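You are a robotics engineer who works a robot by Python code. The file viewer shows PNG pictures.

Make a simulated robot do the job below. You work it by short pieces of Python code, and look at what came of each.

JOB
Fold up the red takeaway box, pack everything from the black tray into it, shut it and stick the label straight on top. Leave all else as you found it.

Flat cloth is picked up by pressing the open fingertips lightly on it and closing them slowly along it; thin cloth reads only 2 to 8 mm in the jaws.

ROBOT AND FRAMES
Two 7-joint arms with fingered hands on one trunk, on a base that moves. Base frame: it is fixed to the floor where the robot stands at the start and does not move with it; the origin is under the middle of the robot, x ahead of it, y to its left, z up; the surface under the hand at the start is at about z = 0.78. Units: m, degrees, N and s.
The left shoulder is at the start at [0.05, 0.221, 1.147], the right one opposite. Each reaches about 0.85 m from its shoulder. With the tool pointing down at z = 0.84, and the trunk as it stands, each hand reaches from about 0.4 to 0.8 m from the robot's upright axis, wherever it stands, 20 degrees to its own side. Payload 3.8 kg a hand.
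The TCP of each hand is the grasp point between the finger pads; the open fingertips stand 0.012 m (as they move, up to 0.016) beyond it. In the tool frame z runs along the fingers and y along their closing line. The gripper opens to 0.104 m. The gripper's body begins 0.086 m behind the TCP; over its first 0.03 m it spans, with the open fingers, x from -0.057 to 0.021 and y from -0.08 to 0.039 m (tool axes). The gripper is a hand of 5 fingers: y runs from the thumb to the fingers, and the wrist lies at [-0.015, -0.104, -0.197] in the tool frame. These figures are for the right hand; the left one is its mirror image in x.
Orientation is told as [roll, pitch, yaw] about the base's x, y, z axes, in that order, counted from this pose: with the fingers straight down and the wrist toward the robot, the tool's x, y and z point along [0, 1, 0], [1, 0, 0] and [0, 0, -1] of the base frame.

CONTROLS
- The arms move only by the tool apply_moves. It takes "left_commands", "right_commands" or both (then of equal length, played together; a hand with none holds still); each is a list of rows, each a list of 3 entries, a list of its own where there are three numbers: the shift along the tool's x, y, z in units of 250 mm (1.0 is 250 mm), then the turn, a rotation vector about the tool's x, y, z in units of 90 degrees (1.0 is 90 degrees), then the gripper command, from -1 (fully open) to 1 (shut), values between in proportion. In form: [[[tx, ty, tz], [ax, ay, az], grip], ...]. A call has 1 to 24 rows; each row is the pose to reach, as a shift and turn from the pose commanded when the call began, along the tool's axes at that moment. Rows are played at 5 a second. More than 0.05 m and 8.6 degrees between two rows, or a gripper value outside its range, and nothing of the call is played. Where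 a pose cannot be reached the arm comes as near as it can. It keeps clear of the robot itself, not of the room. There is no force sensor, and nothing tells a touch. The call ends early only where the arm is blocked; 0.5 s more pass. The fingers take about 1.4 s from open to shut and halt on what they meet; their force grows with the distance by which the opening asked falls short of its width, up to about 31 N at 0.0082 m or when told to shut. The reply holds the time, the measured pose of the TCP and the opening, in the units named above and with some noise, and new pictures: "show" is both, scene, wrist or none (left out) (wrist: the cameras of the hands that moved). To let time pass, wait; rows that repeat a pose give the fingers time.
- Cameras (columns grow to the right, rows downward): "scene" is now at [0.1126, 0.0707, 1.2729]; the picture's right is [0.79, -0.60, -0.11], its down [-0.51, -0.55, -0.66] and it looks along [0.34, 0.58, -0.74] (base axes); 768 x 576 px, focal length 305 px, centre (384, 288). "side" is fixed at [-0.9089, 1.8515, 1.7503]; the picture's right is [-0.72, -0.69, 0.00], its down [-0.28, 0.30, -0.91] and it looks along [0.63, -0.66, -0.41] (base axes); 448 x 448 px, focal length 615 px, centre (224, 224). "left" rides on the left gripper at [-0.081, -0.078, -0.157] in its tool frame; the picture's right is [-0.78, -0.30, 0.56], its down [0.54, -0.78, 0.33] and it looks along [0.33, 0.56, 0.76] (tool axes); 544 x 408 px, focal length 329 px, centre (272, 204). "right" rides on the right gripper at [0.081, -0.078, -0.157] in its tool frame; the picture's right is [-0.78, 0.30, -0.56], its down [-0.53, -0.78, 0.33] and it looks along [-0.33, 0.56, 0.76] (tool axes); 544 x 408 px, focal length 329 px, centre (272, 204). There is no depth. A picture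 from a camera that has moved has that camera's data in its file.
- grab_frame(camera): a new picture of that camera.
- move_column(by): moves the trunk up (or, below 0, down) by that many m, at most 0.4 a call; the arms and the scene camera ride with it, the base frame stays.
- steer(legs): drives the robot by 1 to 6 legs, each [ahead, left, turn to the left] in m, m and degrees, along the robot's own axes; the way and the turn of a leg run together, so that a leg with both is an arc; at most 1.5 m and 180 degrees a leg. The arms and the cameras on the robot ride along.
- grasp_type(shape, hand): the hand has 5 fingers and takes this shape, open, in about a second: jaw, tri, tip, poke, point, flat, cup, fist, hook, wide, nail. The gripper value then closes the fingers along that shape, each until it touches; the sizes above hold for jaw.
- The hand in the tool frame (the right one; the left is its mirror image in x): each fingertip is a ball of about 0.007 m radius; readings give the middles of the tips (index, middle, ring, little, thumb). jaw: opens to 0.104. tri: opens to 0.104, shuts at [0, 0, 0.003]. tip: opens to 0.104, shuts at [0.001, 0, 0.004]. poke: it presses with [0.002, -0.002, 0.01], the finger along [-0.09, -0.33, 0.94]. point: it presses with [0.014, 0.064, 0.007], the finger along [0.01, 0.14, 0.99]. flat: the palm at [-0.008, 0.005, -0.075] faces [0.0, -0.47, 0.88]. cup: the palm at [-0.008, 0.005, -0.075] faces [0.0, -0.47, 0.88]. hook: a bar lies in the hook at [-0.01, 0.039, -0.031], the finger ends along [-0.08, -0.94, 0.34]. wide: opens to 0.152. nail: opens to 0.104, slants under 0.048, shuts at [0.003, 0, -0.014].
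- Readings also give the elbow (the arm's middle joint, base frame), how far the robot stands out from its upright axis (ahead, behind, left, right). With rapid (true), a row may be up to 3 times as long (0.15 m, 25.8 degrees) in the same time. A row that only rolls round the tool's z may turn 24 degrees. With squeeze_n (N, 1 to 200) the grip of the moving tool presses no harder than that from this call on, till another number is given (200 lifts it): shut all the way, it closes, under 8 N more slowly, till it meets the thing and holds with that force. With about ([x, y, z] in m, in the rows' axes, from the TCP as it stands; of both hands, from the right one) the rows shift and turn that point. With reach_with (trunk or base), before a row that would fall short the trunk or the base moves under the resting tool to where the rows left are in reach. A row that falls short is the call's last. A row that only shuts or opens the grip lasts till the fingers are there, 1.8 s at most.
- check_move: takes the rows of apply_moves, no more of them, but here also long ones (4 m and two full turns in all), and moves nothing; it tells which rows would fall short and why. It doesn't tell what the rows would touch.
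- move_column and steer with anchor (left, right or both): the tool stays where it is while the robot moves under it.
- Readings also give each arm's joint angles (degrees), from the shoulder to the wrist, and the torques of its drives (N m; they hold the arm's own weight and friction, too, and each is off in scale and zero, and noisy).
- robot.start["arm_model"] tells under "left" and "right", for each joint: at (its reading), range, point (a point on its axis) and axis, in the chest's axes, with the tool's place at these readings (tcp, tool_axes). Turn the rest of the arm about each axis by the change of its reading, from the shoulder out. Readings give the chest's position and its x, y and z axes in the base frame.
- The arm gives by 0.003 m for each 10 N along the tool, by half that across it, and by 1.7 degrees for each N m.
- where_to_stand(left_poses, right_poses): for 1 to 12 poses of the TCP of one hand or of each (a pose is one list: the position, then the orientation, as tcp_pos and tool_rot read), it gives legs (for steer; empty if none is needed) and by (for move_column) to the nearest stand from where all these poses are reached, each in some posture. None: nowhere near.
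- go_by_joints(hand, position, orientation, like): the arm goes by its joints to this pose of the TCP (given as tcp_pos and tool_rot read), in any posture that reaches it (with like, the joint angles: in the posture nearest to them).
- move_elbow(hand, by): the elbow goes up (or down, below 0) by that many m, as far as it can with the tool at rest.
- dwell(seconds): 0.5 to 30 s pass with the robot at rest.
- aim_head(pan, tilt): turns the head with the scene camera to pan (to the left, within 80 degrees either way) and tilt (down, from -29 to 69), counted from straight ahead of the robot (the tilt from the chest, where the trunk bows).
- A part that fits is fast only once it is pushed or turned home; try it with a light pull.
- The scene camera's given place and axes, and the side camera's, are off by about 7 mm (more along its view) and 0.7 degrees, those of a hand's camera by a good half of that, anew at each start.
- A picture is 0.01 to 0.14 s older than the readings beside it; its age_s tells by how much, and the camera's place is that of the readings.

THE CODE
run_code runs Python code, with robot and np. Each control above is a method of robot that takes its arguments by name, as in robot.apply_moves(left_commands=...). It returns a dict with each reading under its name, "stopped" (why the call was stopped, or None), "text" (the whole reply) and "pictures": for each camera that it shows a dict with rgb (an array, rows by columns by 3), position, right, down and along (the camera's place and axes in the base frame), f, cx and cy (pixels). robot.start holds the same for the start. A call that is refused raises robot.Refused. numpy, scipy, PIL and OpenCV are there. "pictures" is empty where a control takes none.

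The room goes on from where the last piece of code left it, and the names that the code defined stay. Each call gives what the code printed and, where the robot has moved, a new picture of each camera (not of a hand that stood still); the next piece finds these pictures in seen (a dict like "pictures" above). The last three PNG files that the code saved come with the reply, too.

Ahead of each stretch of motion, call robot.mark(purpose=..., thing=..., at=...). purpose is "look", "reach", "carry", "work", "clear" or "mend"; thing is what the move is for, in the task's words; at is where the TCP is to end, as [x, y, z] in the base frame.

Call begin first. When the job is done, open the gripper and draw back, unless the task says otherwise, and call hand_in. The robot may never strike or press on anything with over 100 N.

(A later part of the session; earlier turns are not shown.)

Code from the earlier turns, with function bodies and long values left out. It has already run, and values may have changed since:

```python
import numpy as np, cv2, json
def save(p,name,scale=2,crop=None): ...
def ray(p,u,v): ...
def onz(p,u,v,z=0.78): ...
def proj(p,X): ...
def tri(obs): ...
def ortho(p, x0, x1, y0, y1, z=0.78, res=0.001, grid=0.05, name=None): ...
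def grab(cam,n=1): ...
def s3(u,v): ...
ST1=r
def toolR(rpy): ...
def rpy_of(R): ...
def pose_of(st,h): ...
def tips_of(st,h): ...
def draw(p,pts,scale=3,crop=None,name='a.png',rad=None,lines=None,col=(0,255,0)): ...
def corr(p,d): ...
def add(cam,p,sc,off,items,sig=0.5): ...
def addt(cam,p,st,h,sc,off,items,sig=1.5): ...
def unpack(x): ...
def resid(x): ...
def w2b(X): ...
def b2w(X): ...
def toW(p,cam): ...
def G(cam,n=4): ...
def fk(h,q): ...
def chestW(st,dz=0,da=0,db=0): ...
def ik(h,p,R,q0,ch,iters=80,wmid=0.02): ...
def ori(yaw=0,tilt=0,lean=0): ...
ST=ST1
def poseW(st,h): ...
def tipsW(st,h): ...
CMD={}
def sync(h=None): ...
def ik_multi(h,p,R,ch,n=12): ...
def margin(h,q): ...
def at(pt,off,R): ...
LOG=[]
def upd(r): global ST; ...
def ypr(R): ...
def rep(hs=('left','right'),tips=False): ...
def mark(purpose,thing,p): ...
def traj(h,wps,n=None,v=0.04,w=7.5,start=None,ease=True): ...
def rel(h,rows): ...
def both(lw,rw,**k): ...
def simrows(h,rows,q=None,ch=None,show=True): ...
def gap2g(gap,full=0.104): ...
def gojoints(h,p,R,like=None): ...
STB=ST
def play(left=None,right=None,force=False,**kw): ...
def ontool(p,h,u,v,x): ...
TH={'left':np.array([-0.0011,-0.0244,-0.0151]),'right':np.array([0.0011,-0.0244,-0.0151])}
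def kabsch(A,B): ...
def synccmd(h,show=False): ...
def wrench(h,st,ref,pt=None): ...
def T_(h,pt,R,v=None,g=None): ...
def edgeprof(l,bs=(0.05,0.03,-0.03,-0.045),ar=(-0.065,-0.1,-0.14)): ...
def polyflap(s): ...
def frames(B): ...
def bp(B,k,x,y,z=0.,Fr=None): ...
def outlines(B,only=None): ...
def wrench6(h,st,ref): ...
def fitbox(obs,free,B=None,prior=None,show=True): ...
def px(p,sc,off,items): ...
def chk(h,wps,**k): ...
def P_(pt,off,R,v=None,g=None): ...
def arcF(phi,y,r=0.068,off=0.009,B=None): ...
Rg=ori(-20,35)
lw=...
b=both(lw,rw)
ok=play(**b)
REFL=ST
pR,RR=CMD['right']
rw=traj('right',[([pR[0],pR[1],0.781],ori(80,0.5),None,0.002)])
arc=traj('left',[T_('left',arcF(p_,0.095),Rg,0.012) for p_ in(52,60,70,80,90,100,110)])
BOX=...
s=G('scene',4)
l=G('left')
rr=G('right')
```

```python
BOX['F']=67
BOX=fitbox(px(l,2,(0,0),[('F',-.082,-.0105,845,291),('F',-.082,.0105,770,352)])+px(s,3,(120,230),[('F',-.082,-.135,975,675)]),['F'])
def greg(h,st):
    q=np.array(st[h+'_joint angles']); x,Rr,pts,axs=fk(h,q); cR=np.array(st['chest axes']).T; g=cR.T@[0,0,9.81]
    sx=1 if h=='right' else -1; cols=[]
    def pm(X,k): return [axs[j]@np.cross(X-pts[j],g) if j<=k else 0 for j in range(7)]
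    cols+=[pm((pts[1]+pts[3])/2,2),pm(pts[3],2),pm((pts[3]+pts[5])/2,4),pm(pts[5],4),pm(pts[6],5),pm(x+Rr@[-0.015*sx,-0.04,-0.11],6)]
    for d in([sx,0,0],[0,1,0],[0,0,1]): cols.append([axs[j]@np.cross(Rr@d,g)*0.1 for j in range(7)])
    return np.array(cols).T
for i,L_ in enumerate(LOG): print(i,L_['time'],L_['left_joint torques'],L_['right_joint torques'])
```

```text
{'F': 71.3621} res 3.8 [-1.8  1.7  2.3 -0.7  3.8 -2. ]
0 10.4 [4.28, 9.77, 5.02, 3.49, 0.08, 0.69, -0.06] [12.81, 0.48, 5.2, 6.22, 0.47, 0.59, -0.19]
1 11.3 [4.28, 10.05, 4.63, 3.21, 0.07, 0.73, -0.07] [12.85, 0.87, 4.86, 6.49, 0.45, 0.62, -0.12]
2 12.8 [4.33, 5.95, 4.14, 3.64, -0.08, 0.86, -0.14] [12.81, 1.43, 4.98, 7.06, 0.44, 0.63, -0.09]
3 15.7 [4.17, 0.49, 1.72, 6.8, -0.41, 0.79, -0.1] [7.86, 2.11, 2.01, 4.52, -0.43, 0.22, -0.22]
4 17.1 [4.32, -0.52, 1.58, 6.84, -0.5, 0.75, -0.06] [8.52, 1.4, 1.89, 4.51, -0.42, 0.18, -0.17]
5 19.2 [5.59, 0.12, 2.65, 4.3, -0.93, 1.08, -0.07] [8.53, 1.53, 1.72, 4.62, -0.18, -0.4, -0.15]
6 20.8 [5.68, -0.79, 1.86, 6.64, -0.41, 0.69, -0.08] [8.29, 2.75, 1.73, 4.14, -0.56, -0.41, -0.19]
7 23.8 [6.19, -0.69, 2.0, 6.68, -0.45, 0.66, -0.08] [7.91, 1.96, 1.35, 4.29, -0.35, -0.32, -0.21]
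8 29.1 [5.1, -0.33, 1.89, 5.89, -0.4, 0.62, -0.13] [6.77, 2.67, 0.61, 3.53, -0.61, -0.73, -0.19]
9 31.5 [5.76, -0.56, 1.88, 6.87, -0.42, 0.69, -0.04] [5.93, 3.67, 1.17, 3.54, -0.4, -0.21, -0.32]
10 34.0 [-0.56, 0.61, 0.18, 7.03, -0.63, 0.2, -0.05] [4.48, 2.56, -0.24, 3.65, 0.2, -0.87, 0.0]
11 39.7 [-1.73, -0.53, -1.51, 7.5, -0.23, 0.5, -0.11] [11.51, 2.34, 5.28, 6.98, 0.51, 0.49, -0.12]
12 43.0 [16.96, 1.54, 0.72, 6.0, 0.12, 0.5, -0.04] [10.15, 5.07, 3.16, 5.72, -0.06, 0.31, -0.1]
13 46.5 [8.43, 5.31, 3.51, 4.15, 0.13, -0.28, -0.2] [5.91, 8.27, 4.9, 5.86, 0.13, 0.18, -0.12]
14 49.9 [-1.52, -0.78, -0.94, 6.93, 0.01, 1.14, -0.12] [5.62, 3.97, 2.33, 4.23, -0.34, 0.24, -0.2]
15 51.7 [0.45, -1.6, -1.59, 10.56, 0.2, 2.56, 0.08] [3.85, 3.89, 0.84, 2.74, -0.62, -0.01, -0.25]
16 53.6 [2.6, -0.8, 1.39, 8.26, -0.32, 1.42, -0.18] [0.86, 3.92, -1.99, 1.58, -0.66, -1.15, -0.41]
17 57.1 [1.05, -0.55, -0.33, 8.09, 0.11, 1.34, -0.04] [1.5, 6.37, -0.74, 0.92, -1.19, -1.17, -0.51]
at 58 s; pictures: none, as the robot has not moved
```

```python
FREE=[('left',LOG[i]) for i in(0,1,2,3,6,7,9,10,11,14)]+[('right',LOG[i]) for i in(0,1,2,11)]+[('right',ST1),('right',robot.start)]
SIG=np.array([.4,.4,.25,.25,.05,.05,.03])
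def fitgrav():
    global GP
    A=[];y=[]
    for h,st in FREE:
        Gm=greg(h,st); O=np.zeros((7,14)); O[np.arange(7),np.arange(7)+(7 if h=='right' else 0)]=1
        A.append(np.c_[Gm,O]/SIG[:,None]); y.append(np.array(st[h+'_joint torques'])/SIG)
    A=np.vstack(A);y=np.concatenate(y)
    reg=np.diag(np.r_[np.ones(6)/1.0,np.ones(3)/0.5,1/SIG,1/SIG])
    GP=np.linalg.lstsq(np.r_[A,reg],np.r_[y,np.zeros(23)],rcond=None)[0]
    print(GP.round(2),np.sqrt(np.mean((A@GP-y)**2)).round(2))
fitgrav()
def force(h,pt=None,st=None,six=False):
    st=st or ST; q=np.array(st[h+'_joint angles']); x,Rr,pts,axs=fk(h,q); cp,cR=chestW(st)
    dt=np.array(st[h+'_joint torques'])-greg(h,st)@GP[:9]-(GP[16:23] if h=='right' else GP[9:16])
    X=x if pt is None else cR.T@(np.asarray(pt)-cp)
    J=np.cross(axs,X-pts)
    if six: J=np.c_[J,axs]
    F=np.linalg.lstsq(J/SIG[:,None],-dt/SIG,rcond=None)[0]
    return (cR@F[:3]).round(1) if not six else ((cR@F[:3]).round(1),(cR@F[3:]).round(2))
for i in range(3,18): print(i,force('left',tipsW(LOG[i],'left')[4],LOG[i]),force('right',None,LOG[i],True))
```

```text
[ 0.81  1.63  0.41  0.55  0.6   0.65 -0.09  0.13 -0.05 -0.27 -0.15 -0.36  0.13  0.13  0.03 -0.01 -1.44  0.74  0.04  1.32 -0.04  0.03 -0.07] 0.95
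3 [-0.2  0.3  0. ] (array([ 3.6, -0. ,  9.7]), array([-0.06,  0.89,  0.53]))
4 [-0.6  0.3  0.2] (array([ 0.3, -1.9,  9.3]), array([0.37, 0.2 , 0.2 ]))
5 [-8.1  0.9  6.6] (array([ 1.3, -1.2,  8. ]), array([ 0.44, -0.13, -0.06]))
6 [-0.2  0.1  0.2] (array([1.7, 0.4, 8.9]), array([0.38, 0.09, 0.09]))
7 [ 0.2 -0.3 -0.4] (array([ 1.9, -0.9,  9.6]), array([0.32, 0.14, 0.06]))
8 [-1.2  0.2  2.3] (array([ 2.6, -0.3, 11.5]), array([0.45, 0.09, 0.06]))
9 [ 0.1  0.1 -0.3] (array([ 6.3,  2.6, 12.6]), array([-0.73,  1.17,  0.52]))
10 [-0.3 -0.   0.4] (array([ 3.4, -2.5, 12.5]), array([ 0.22, -0.24, -0.05]))
11 [ 2.9 -0.4 -0.9] (array([ 2.9,  1.9, -0.7]), array([-0.26,  0.52,  0.29]))
12 [ 0.7 -0.3 -0.2] (array([7.9, 0.6, 3.3]), array([-0.14,  1.56,  0.24]))
13 [ 4.  -0.8  2.4] (array([8.6, 3.3, 1. ]), array([-0.82,  1.38, -0.05]))
14 [-0.3  0.2  0.1] (array([3.4, 1.2, 9.5]), array([-0.4 ,  0.83,  0.5 ]))
15 [-1.8  2.7 -6.4] (array([ 1.4, -0.6, 15. ]), array([-0.27,  0.44,  0.25]))
16 [-3.2 -1.3 -1. ] (array([ 3.3, -1.9, 19.7]), array([ 0.1 ,  0.16, -0.19]))
17 [-2.1  1.7 -0.1] (array([ 3.7,  2.9, 18.8]), array([-0.3 ,  0.46, -0.05]))
at 58 s; pictures: none, as the robot has not moved
```

```python
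def arcF(phi,y,r=0.068,off=0.010,B=None):
    B=dict(B or BOX); B['F']=phi; return bp(B,'F',-r,y,-off)
arc=traj('left',[T_('left',arcF(p_,0.085),ori(-20,35-max(0,p_-100)*0.3),0.013) for p_ in(80,90,100,110,120,130,136)])
mark('work','front wall of the red box',arc[-1][0])
play(left=arc); rep(); print(force('left',tipsW(ST,'left')[4]))
s=G('scene',3); rr=G('right',3); BOX['F']=133; draw(rr,[],2,None,'a.png',lines=outlines(BOX));
mark('clear','front wall of the red box',at(arcF(70,0.085),TH['left'],Rg))
play(left=traj('left',[T_('left',arcF(p_,0.085),ori(-20,35-max(0,p_-100)*0.3),0.016) for p_ in(120,105,90,75)])); rep(); print(force('left',tipsW(ST,'left')[4]))
s=G('scene',4); l=G('left'); rr=G('right'); BOX['F']=90
draw(s,[],3,(120,230,600,560),'b.png',lines=outlines(BOX));draw(rr,[],2,None,'c.png',lines=outlines(BOX));
```

```text
left p [-0.1405  0.0734  0.8331] err mm [-1.6 -2.5  1.1] ytl [-20.1  24.5  -0.2] gap 0.0322 q [-14.  15. -21. 122.   0. -39.   8.] tq [5.75, -0.52, 1.1, 7.65, -0.12, 1.55, -0.05]
right p [-0.1232 -0.0551  0.7922] err mm [ 1.8  2.9 11.2] ytl [79.9  1.6 -0.7] gap 0.095 q [ 28.  29. -40.  92.  66. -66. -49.] tq [1.05, 6.12, -0.8, 1.35, -1.05, -0.99, -0.36]
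[-4.8  1.6  0.7]
left p [-0.2081  0.0767  0.8472] err mm [-0.1 -0.5  1.2] ytl [-20.1  35.5  -0.1] gap 0.032 q [-34.  15. -18. 130.  -8. -18.   8.] tq [-0.1, 0.18, -0.18, 7.31, 0.05, 1.2, -0.08]
right p [-0.1231 -0.0564  0.7926] err mm [ 1.9  1.6 11.6] ytl [80.   1.8 -0.6] gap 0.0959 q [ 28.  29. -40.  92.  66. -66. -50.] tq [1.09, 6.25, -0.65, 1.26, -1.12, -0.9, -0.39]
[-0.9  0.7  0.3]
at 64 s; pictures: scene, left, side, a.png, b.png, c.png
```

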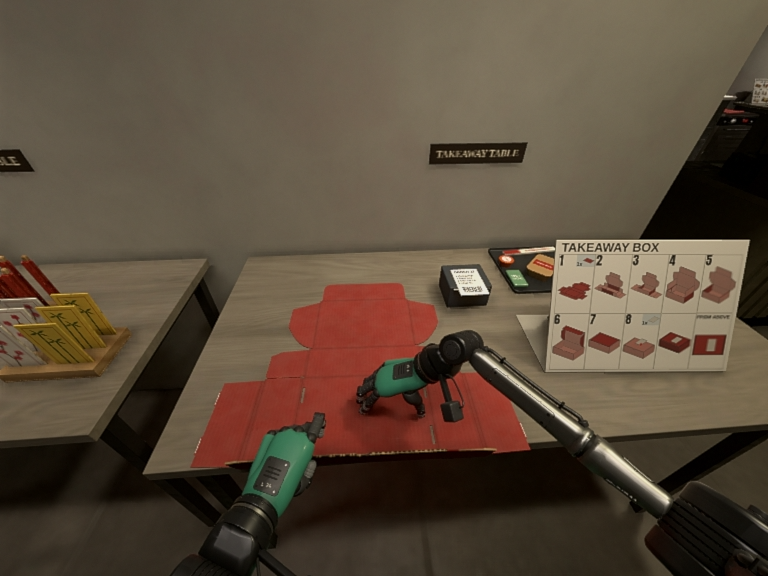

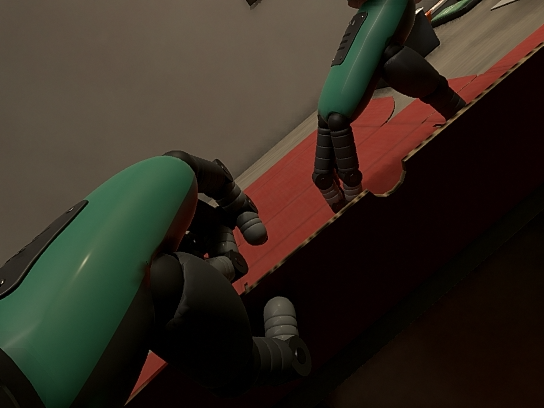

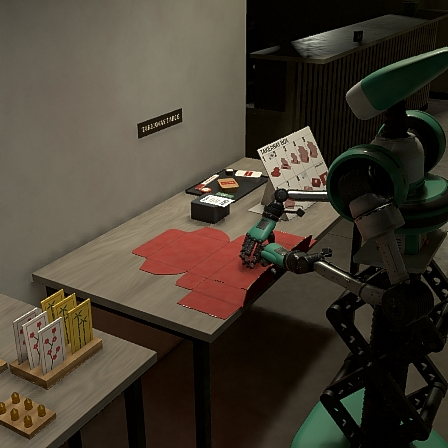

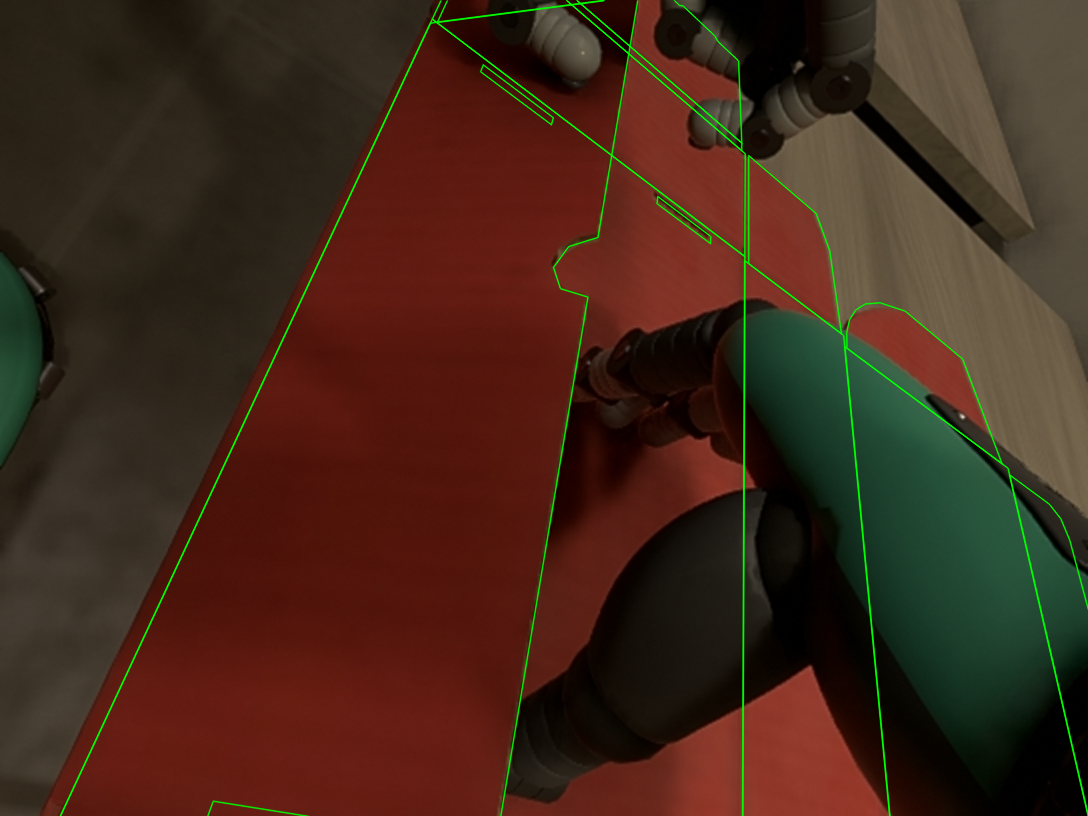

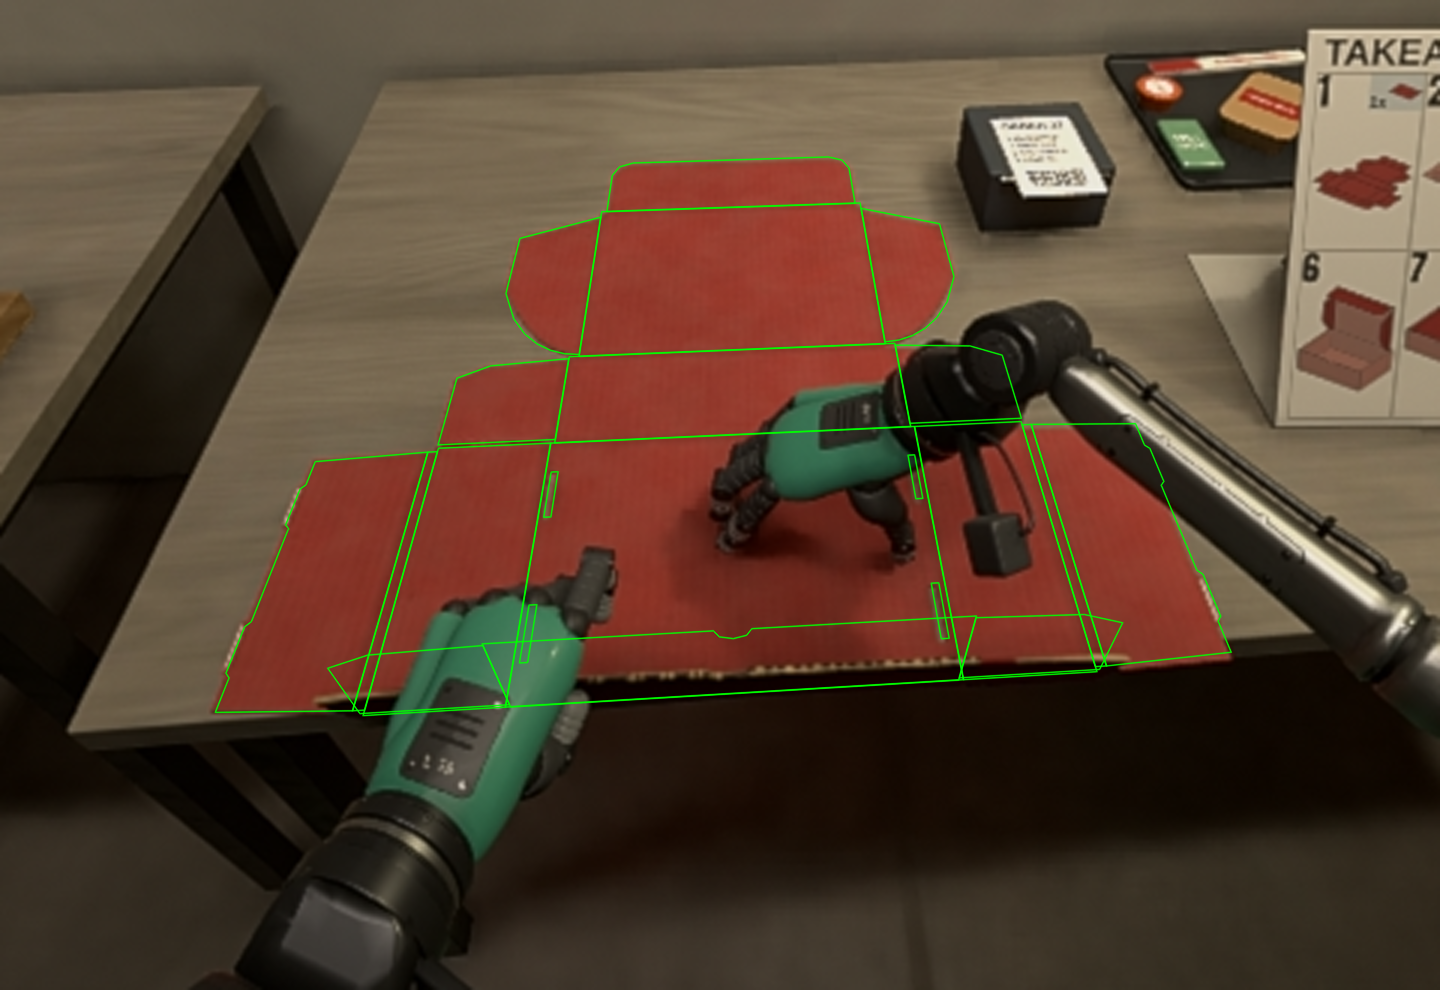

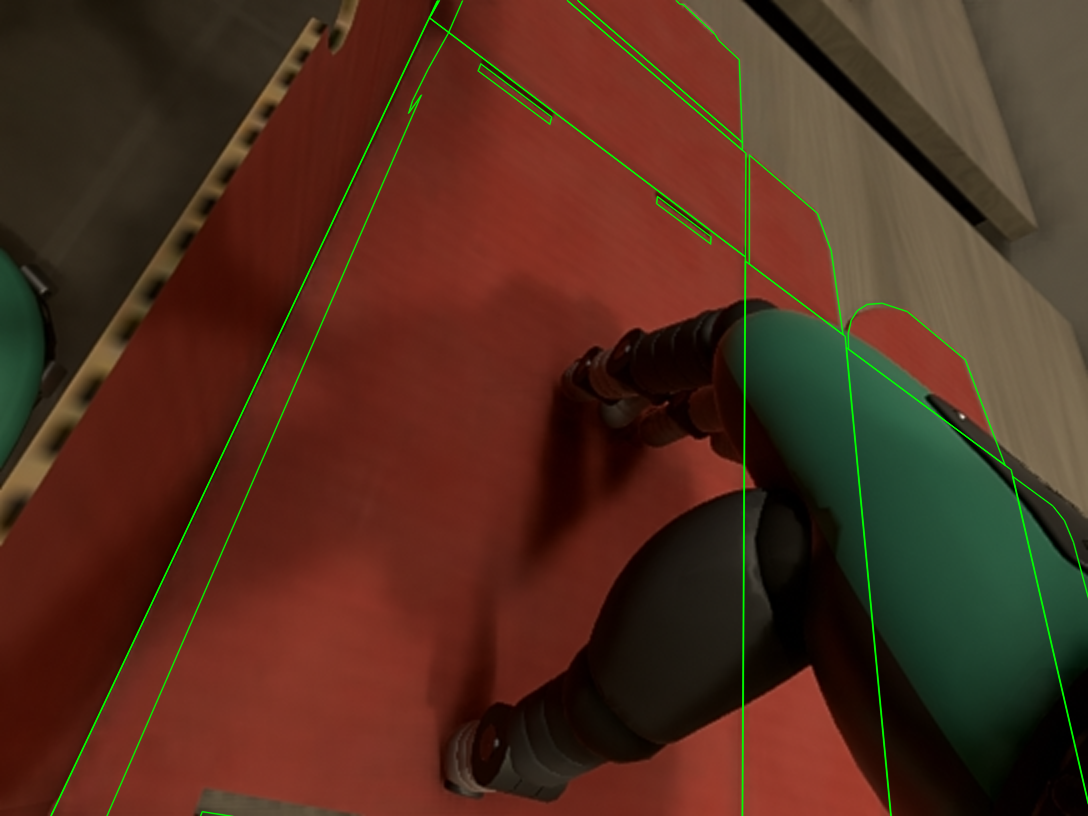

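```python
play(left=traj('left',[T_('left',arcF(p_,0.085),Rg,0.012) for p_ in(62,48)])); rep(); print(force('left',tipsW(ST,'left')[4]))
s=G('scene',4); l=G('left'); rr=G('right'); BOX['F']=65
draw(s,[],3,(120,230,600,560),'a.png',lines=outlines(BOX));draw(rr,[],2,None,'b.png',lines=outlines(BOX));draw(l,[],2,None,'c.png',lines=outlines(BOX,['F']));
```

```text
left p [-0.233   0.0769  0.8275] err mm [ 0.7 -0.7  0.7] ytl [-20.3  35.3  -0.1] gap 0.032 q [-39.  14. -18. 128. -10. -12.   8.] tq [-0.95, -0.42, -0.53, 7.24, 0.06, 0.92, -0.08]
right p [-0.123  -0.0566  0.7923] err mm [ 2.   1.4 11.3] ytl [80.2  1.5 -0.5] gap 0.0939 q [ 29.  29. -40.  92.  66. -66. -50.] tq [1.51, 5.81, -0.93, 1.19, -0.96, -0.9, -0.3]
[0.6 0.2 0.5]
at 69 s; pictures: scene, left, side, a.png, b.png, c.png
```

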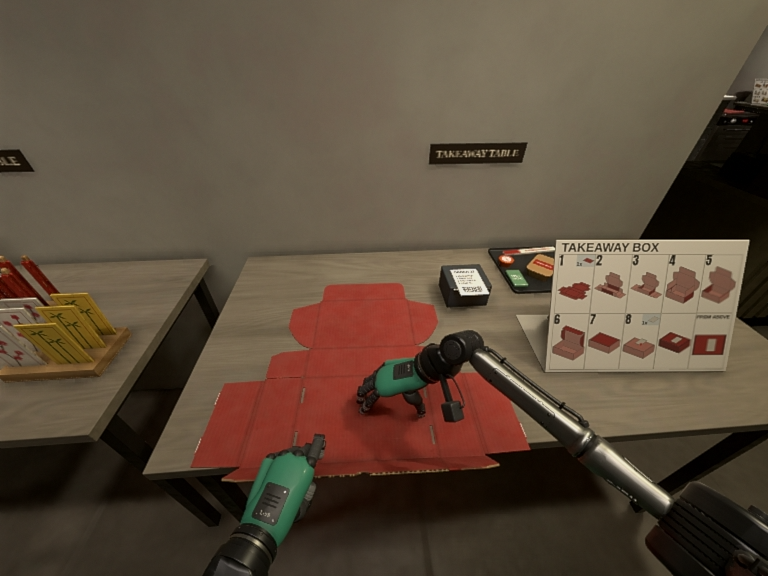

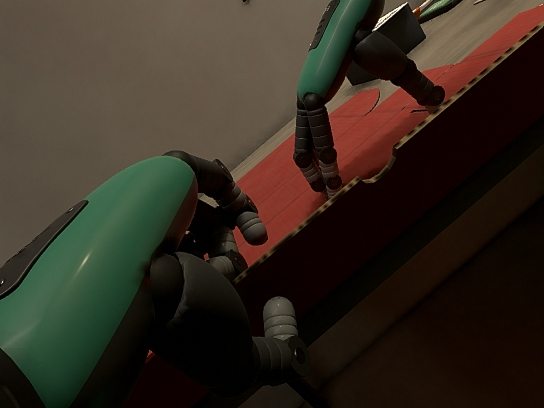

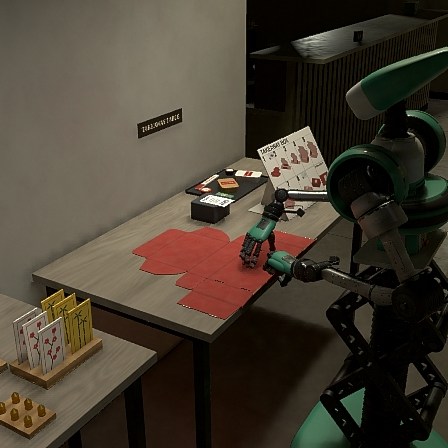

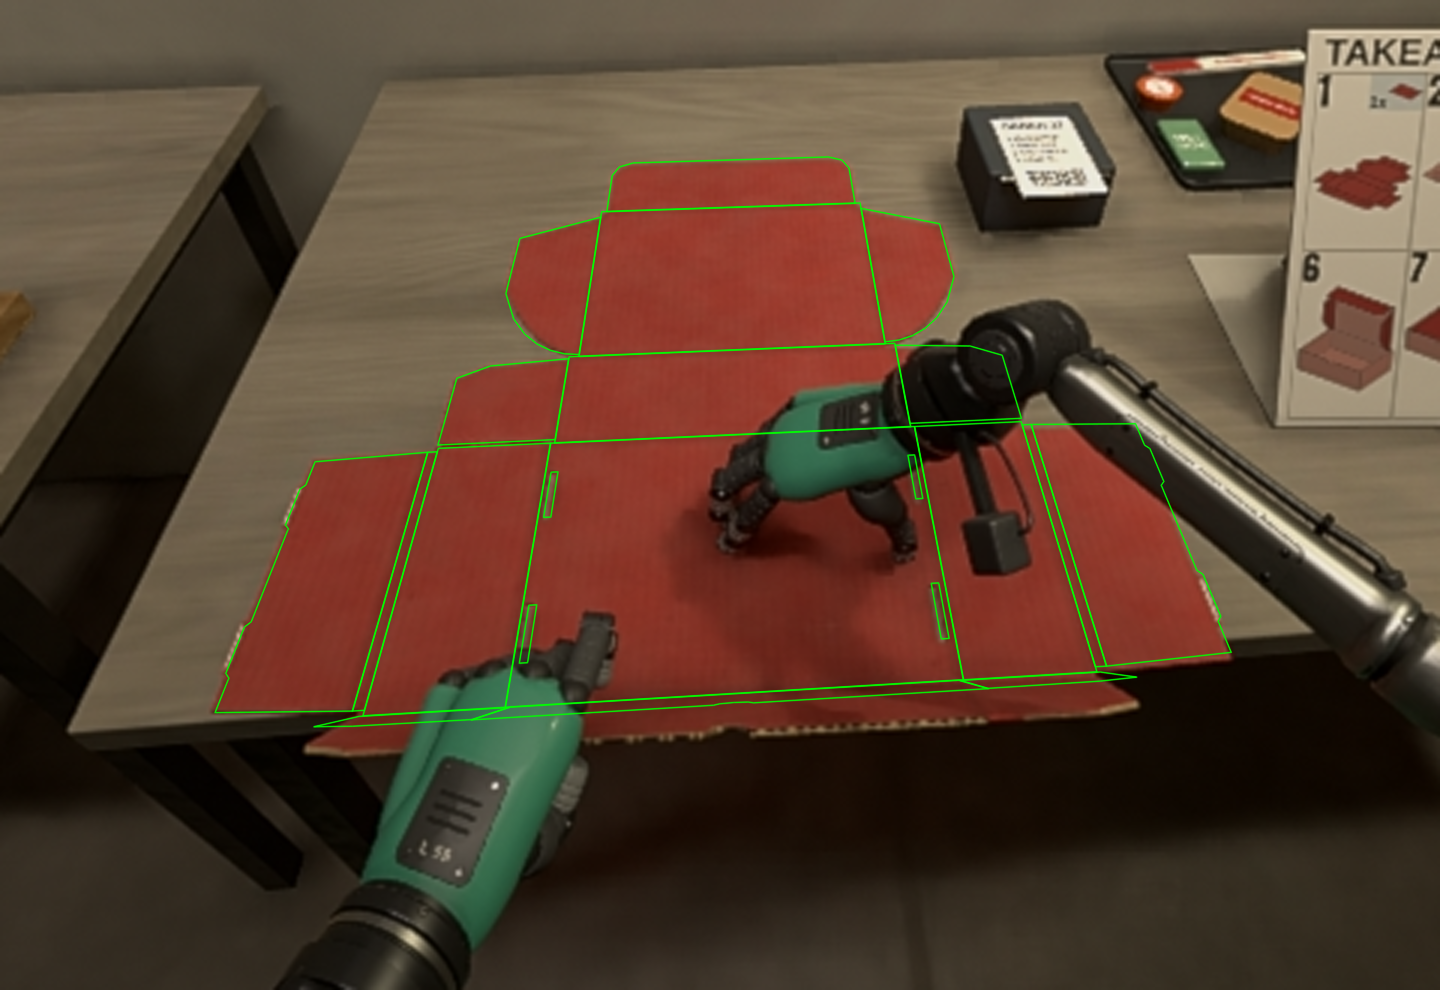

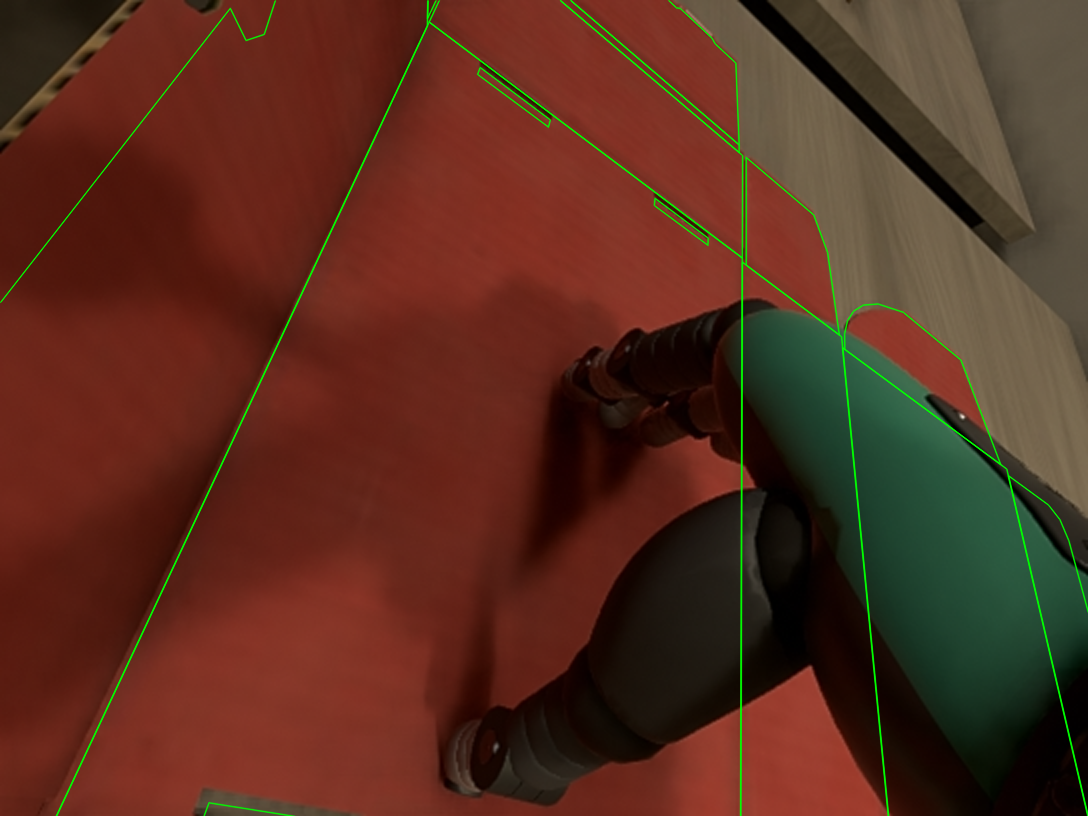

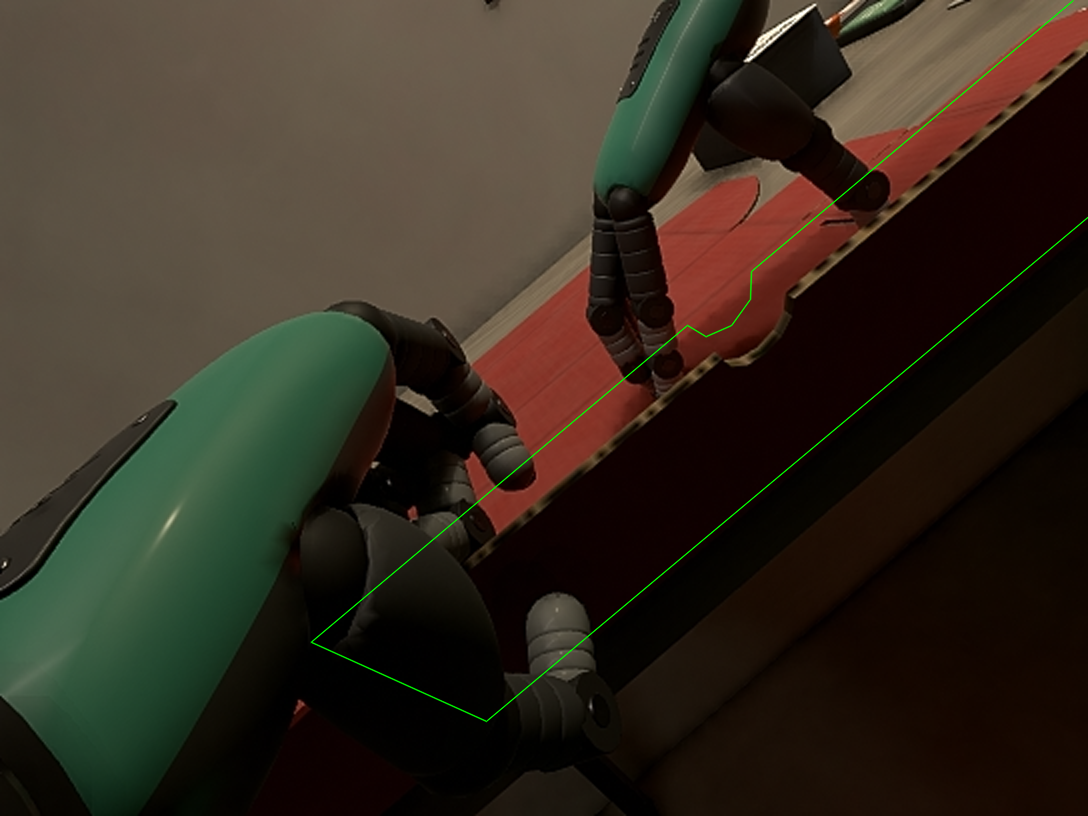

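```python
play(left=traj('left',[(CMD['left'][0]+[-0.018,0.004,0.028],Rg,None,0.012)])); rep(); print(force('left',tipsW(ST,'left')[4]))
s=G('scene',4); l=G('left'); rr=G('right'); BOX['F']=65
draw(s,[],3,(120,230,600,560),'a.png',lines=outlines(BOX));draw(rr,[],2,None,'b.png',lines=outlines(BOX));draw(l,[],2,None,'c.png',lines=outlines(BOX,['F']));
```

```text
left p [-0.2525  0.0813  0.8554] err mm [-0.9 -0.4  0.6] ytl [-20.2  35.3   0. ] gap 0.032 q [-44.  15. -17. 136. -10. -13.   7.] tq [-1.7, 0.19, -0.61, 7.47, 0.09, 1.07, -0.07]
right p [-0.1234 -0.0562  0.7923] err mm [ 1.6  1.8 11.3] ytl [80.2  1.5 -0.5] gap 0.0943 q [ 29.  29. -40.  92.  66. -66. -50.] tq [1.9, 5.76, -0.58, 1.06, -1.16, -0.9, -0.27]
[ 0.6  0.3 -0.2]
at 73 s; pictures: scene, left, side, a.png, b.png, c.png
```

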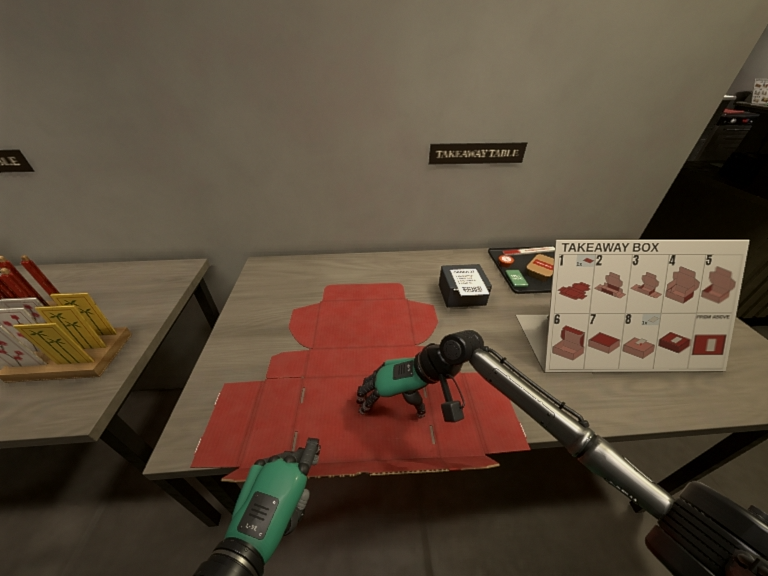

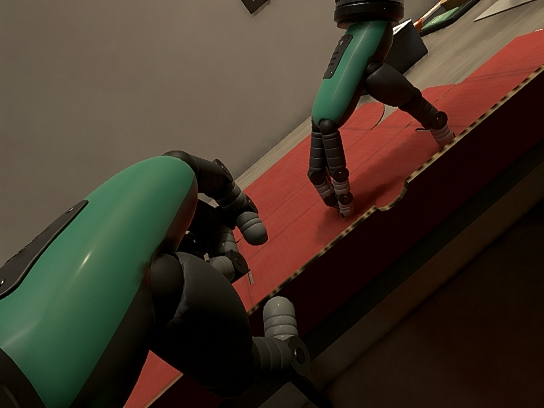

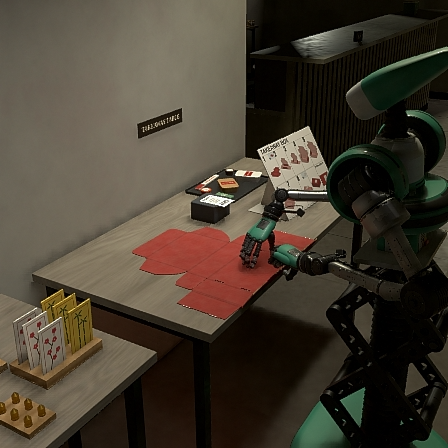

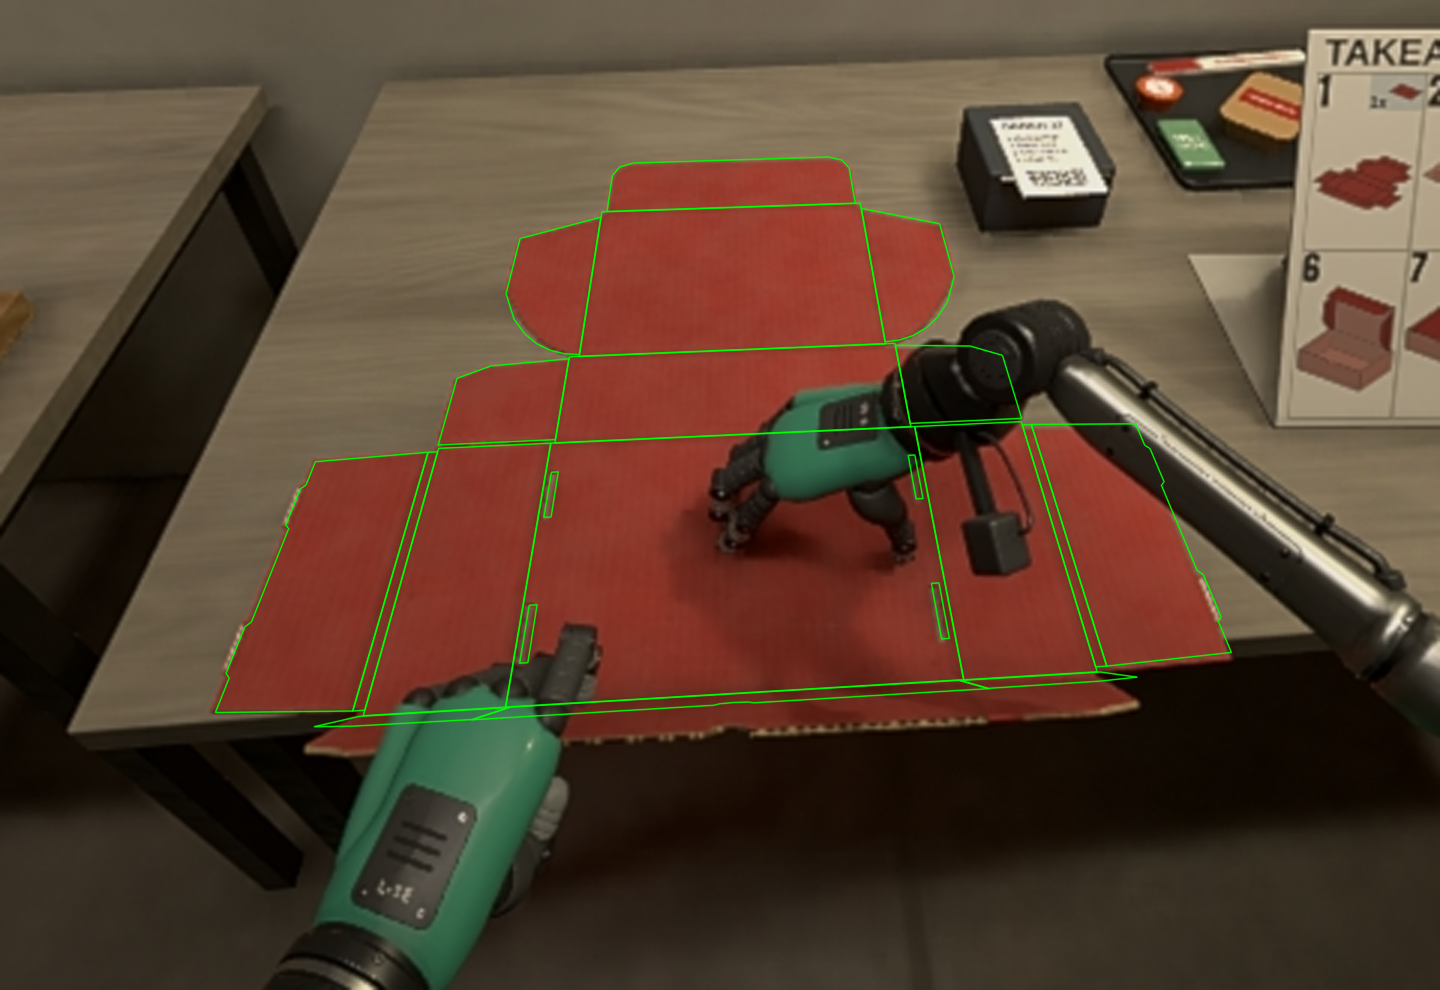

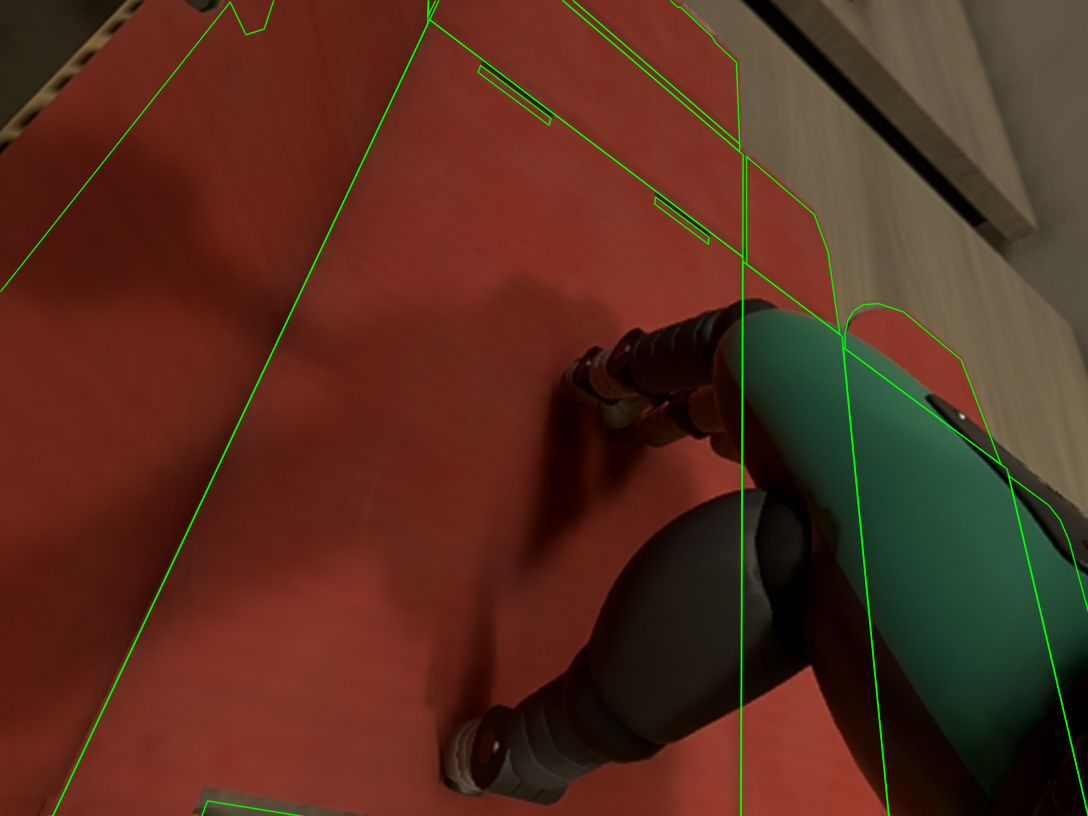

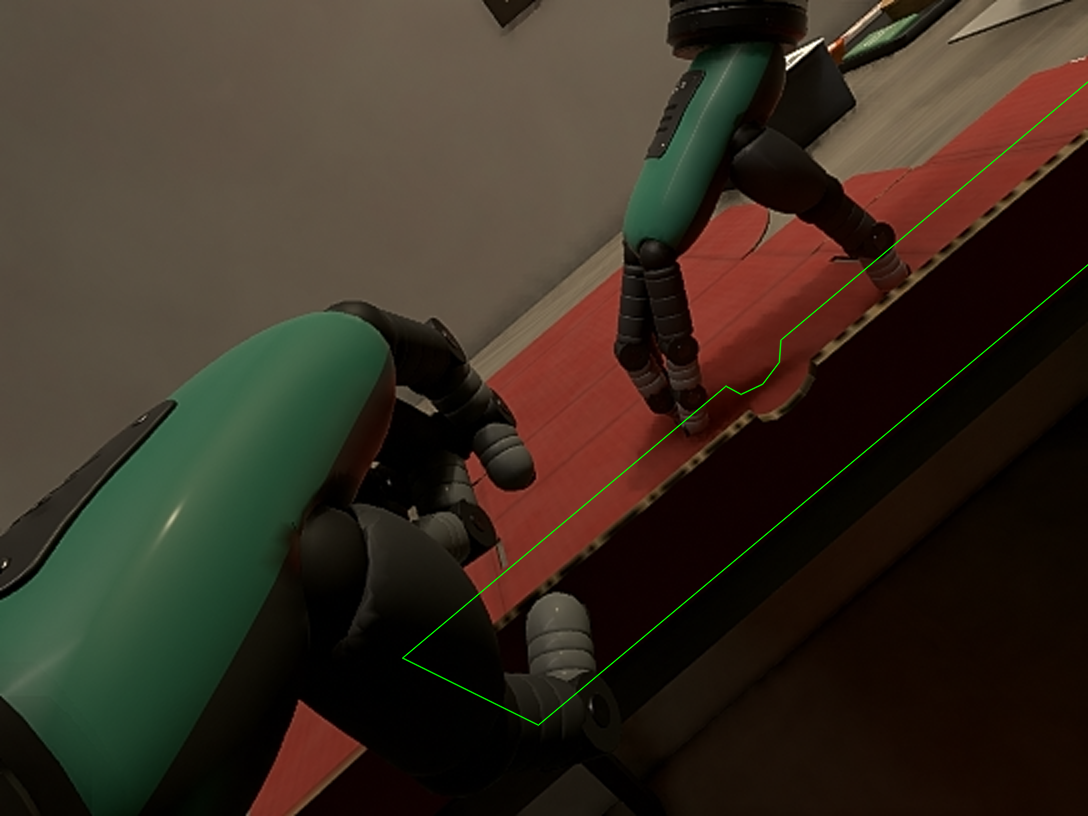

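```python
BOX['F']=55
BOX=fitbox(px(l,2,(0,0),[('F',-.082,-.0105,812,362),('F',-.082,.0105,750,413)])+px(s,3,(120,230),[('F',-.082,-.135,985,719)]),['F'])
pR,RR=CMD['right']
rw=traj('right',[(pR+[0.004,0,0.016],None,None,0.012),(pR+[0.032,0,0.016],None,None,0.02),(pR+[0.035,0,0.002],ori(80,1),None,0.008)])
tl=lambda p_: 35-np.clip(p_-95,0,70)*0.36
lw=traj('left',[T_('left',arcF(50,0.085),Rg,0.012)],n=len(rw))
arc=traj('left',[T_('left',arcF(p_,0.085),ori(-20,tl(p_)),0.015) for p_ in(62,75,90,105,120,135,150,165)],start=lw[-1])
mark('work','front wall of the red box',arc[-1][0])
play(left=lw+arc,right=rw); rep(); print(force('left',tipsW(ST,'left')[4]),force('right'))
s=G('scene',3); rr=G('right',3); BOX['F']=163; draw(rr,[],2,None,'a.png',lines=outlines(BOX));draw(s,[],3,(120,230,600,560),'b.png',lines=outlines(BOX));
```

```text
{'F': 56.4096} res 2.3 [ 0.  -0.3  2.3 -1.7  2.3 -1.3]
left p [-0.1214  0.0763  0.8118] err mm [-1.9  0.2 14. ] ytl [-20.   10.5   0. ] gap 0.0329 q [ -2.  12. -22. 114.   5. -57.   6.] tq [2.48, 0.37, 0.17, -0.93, -0.39, 0.24, -0.21]
right p [-0.0881 -0.057   0.7927] err mm [1.9 1.  9.7] ytl [79.6  1.6 -0.6] gap 0.097 q [ 34.  26. -40.  83.  67. -67. -54.] tq [3.41, 2.98, -0.19, 3.55, -0.11, -1.12, -0.19]
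[-11.4   3.7  21.5] [ 4.7 -0.2 12.8]
at 77 s; pictures: scene, right, left, side, a.png, b.png
```

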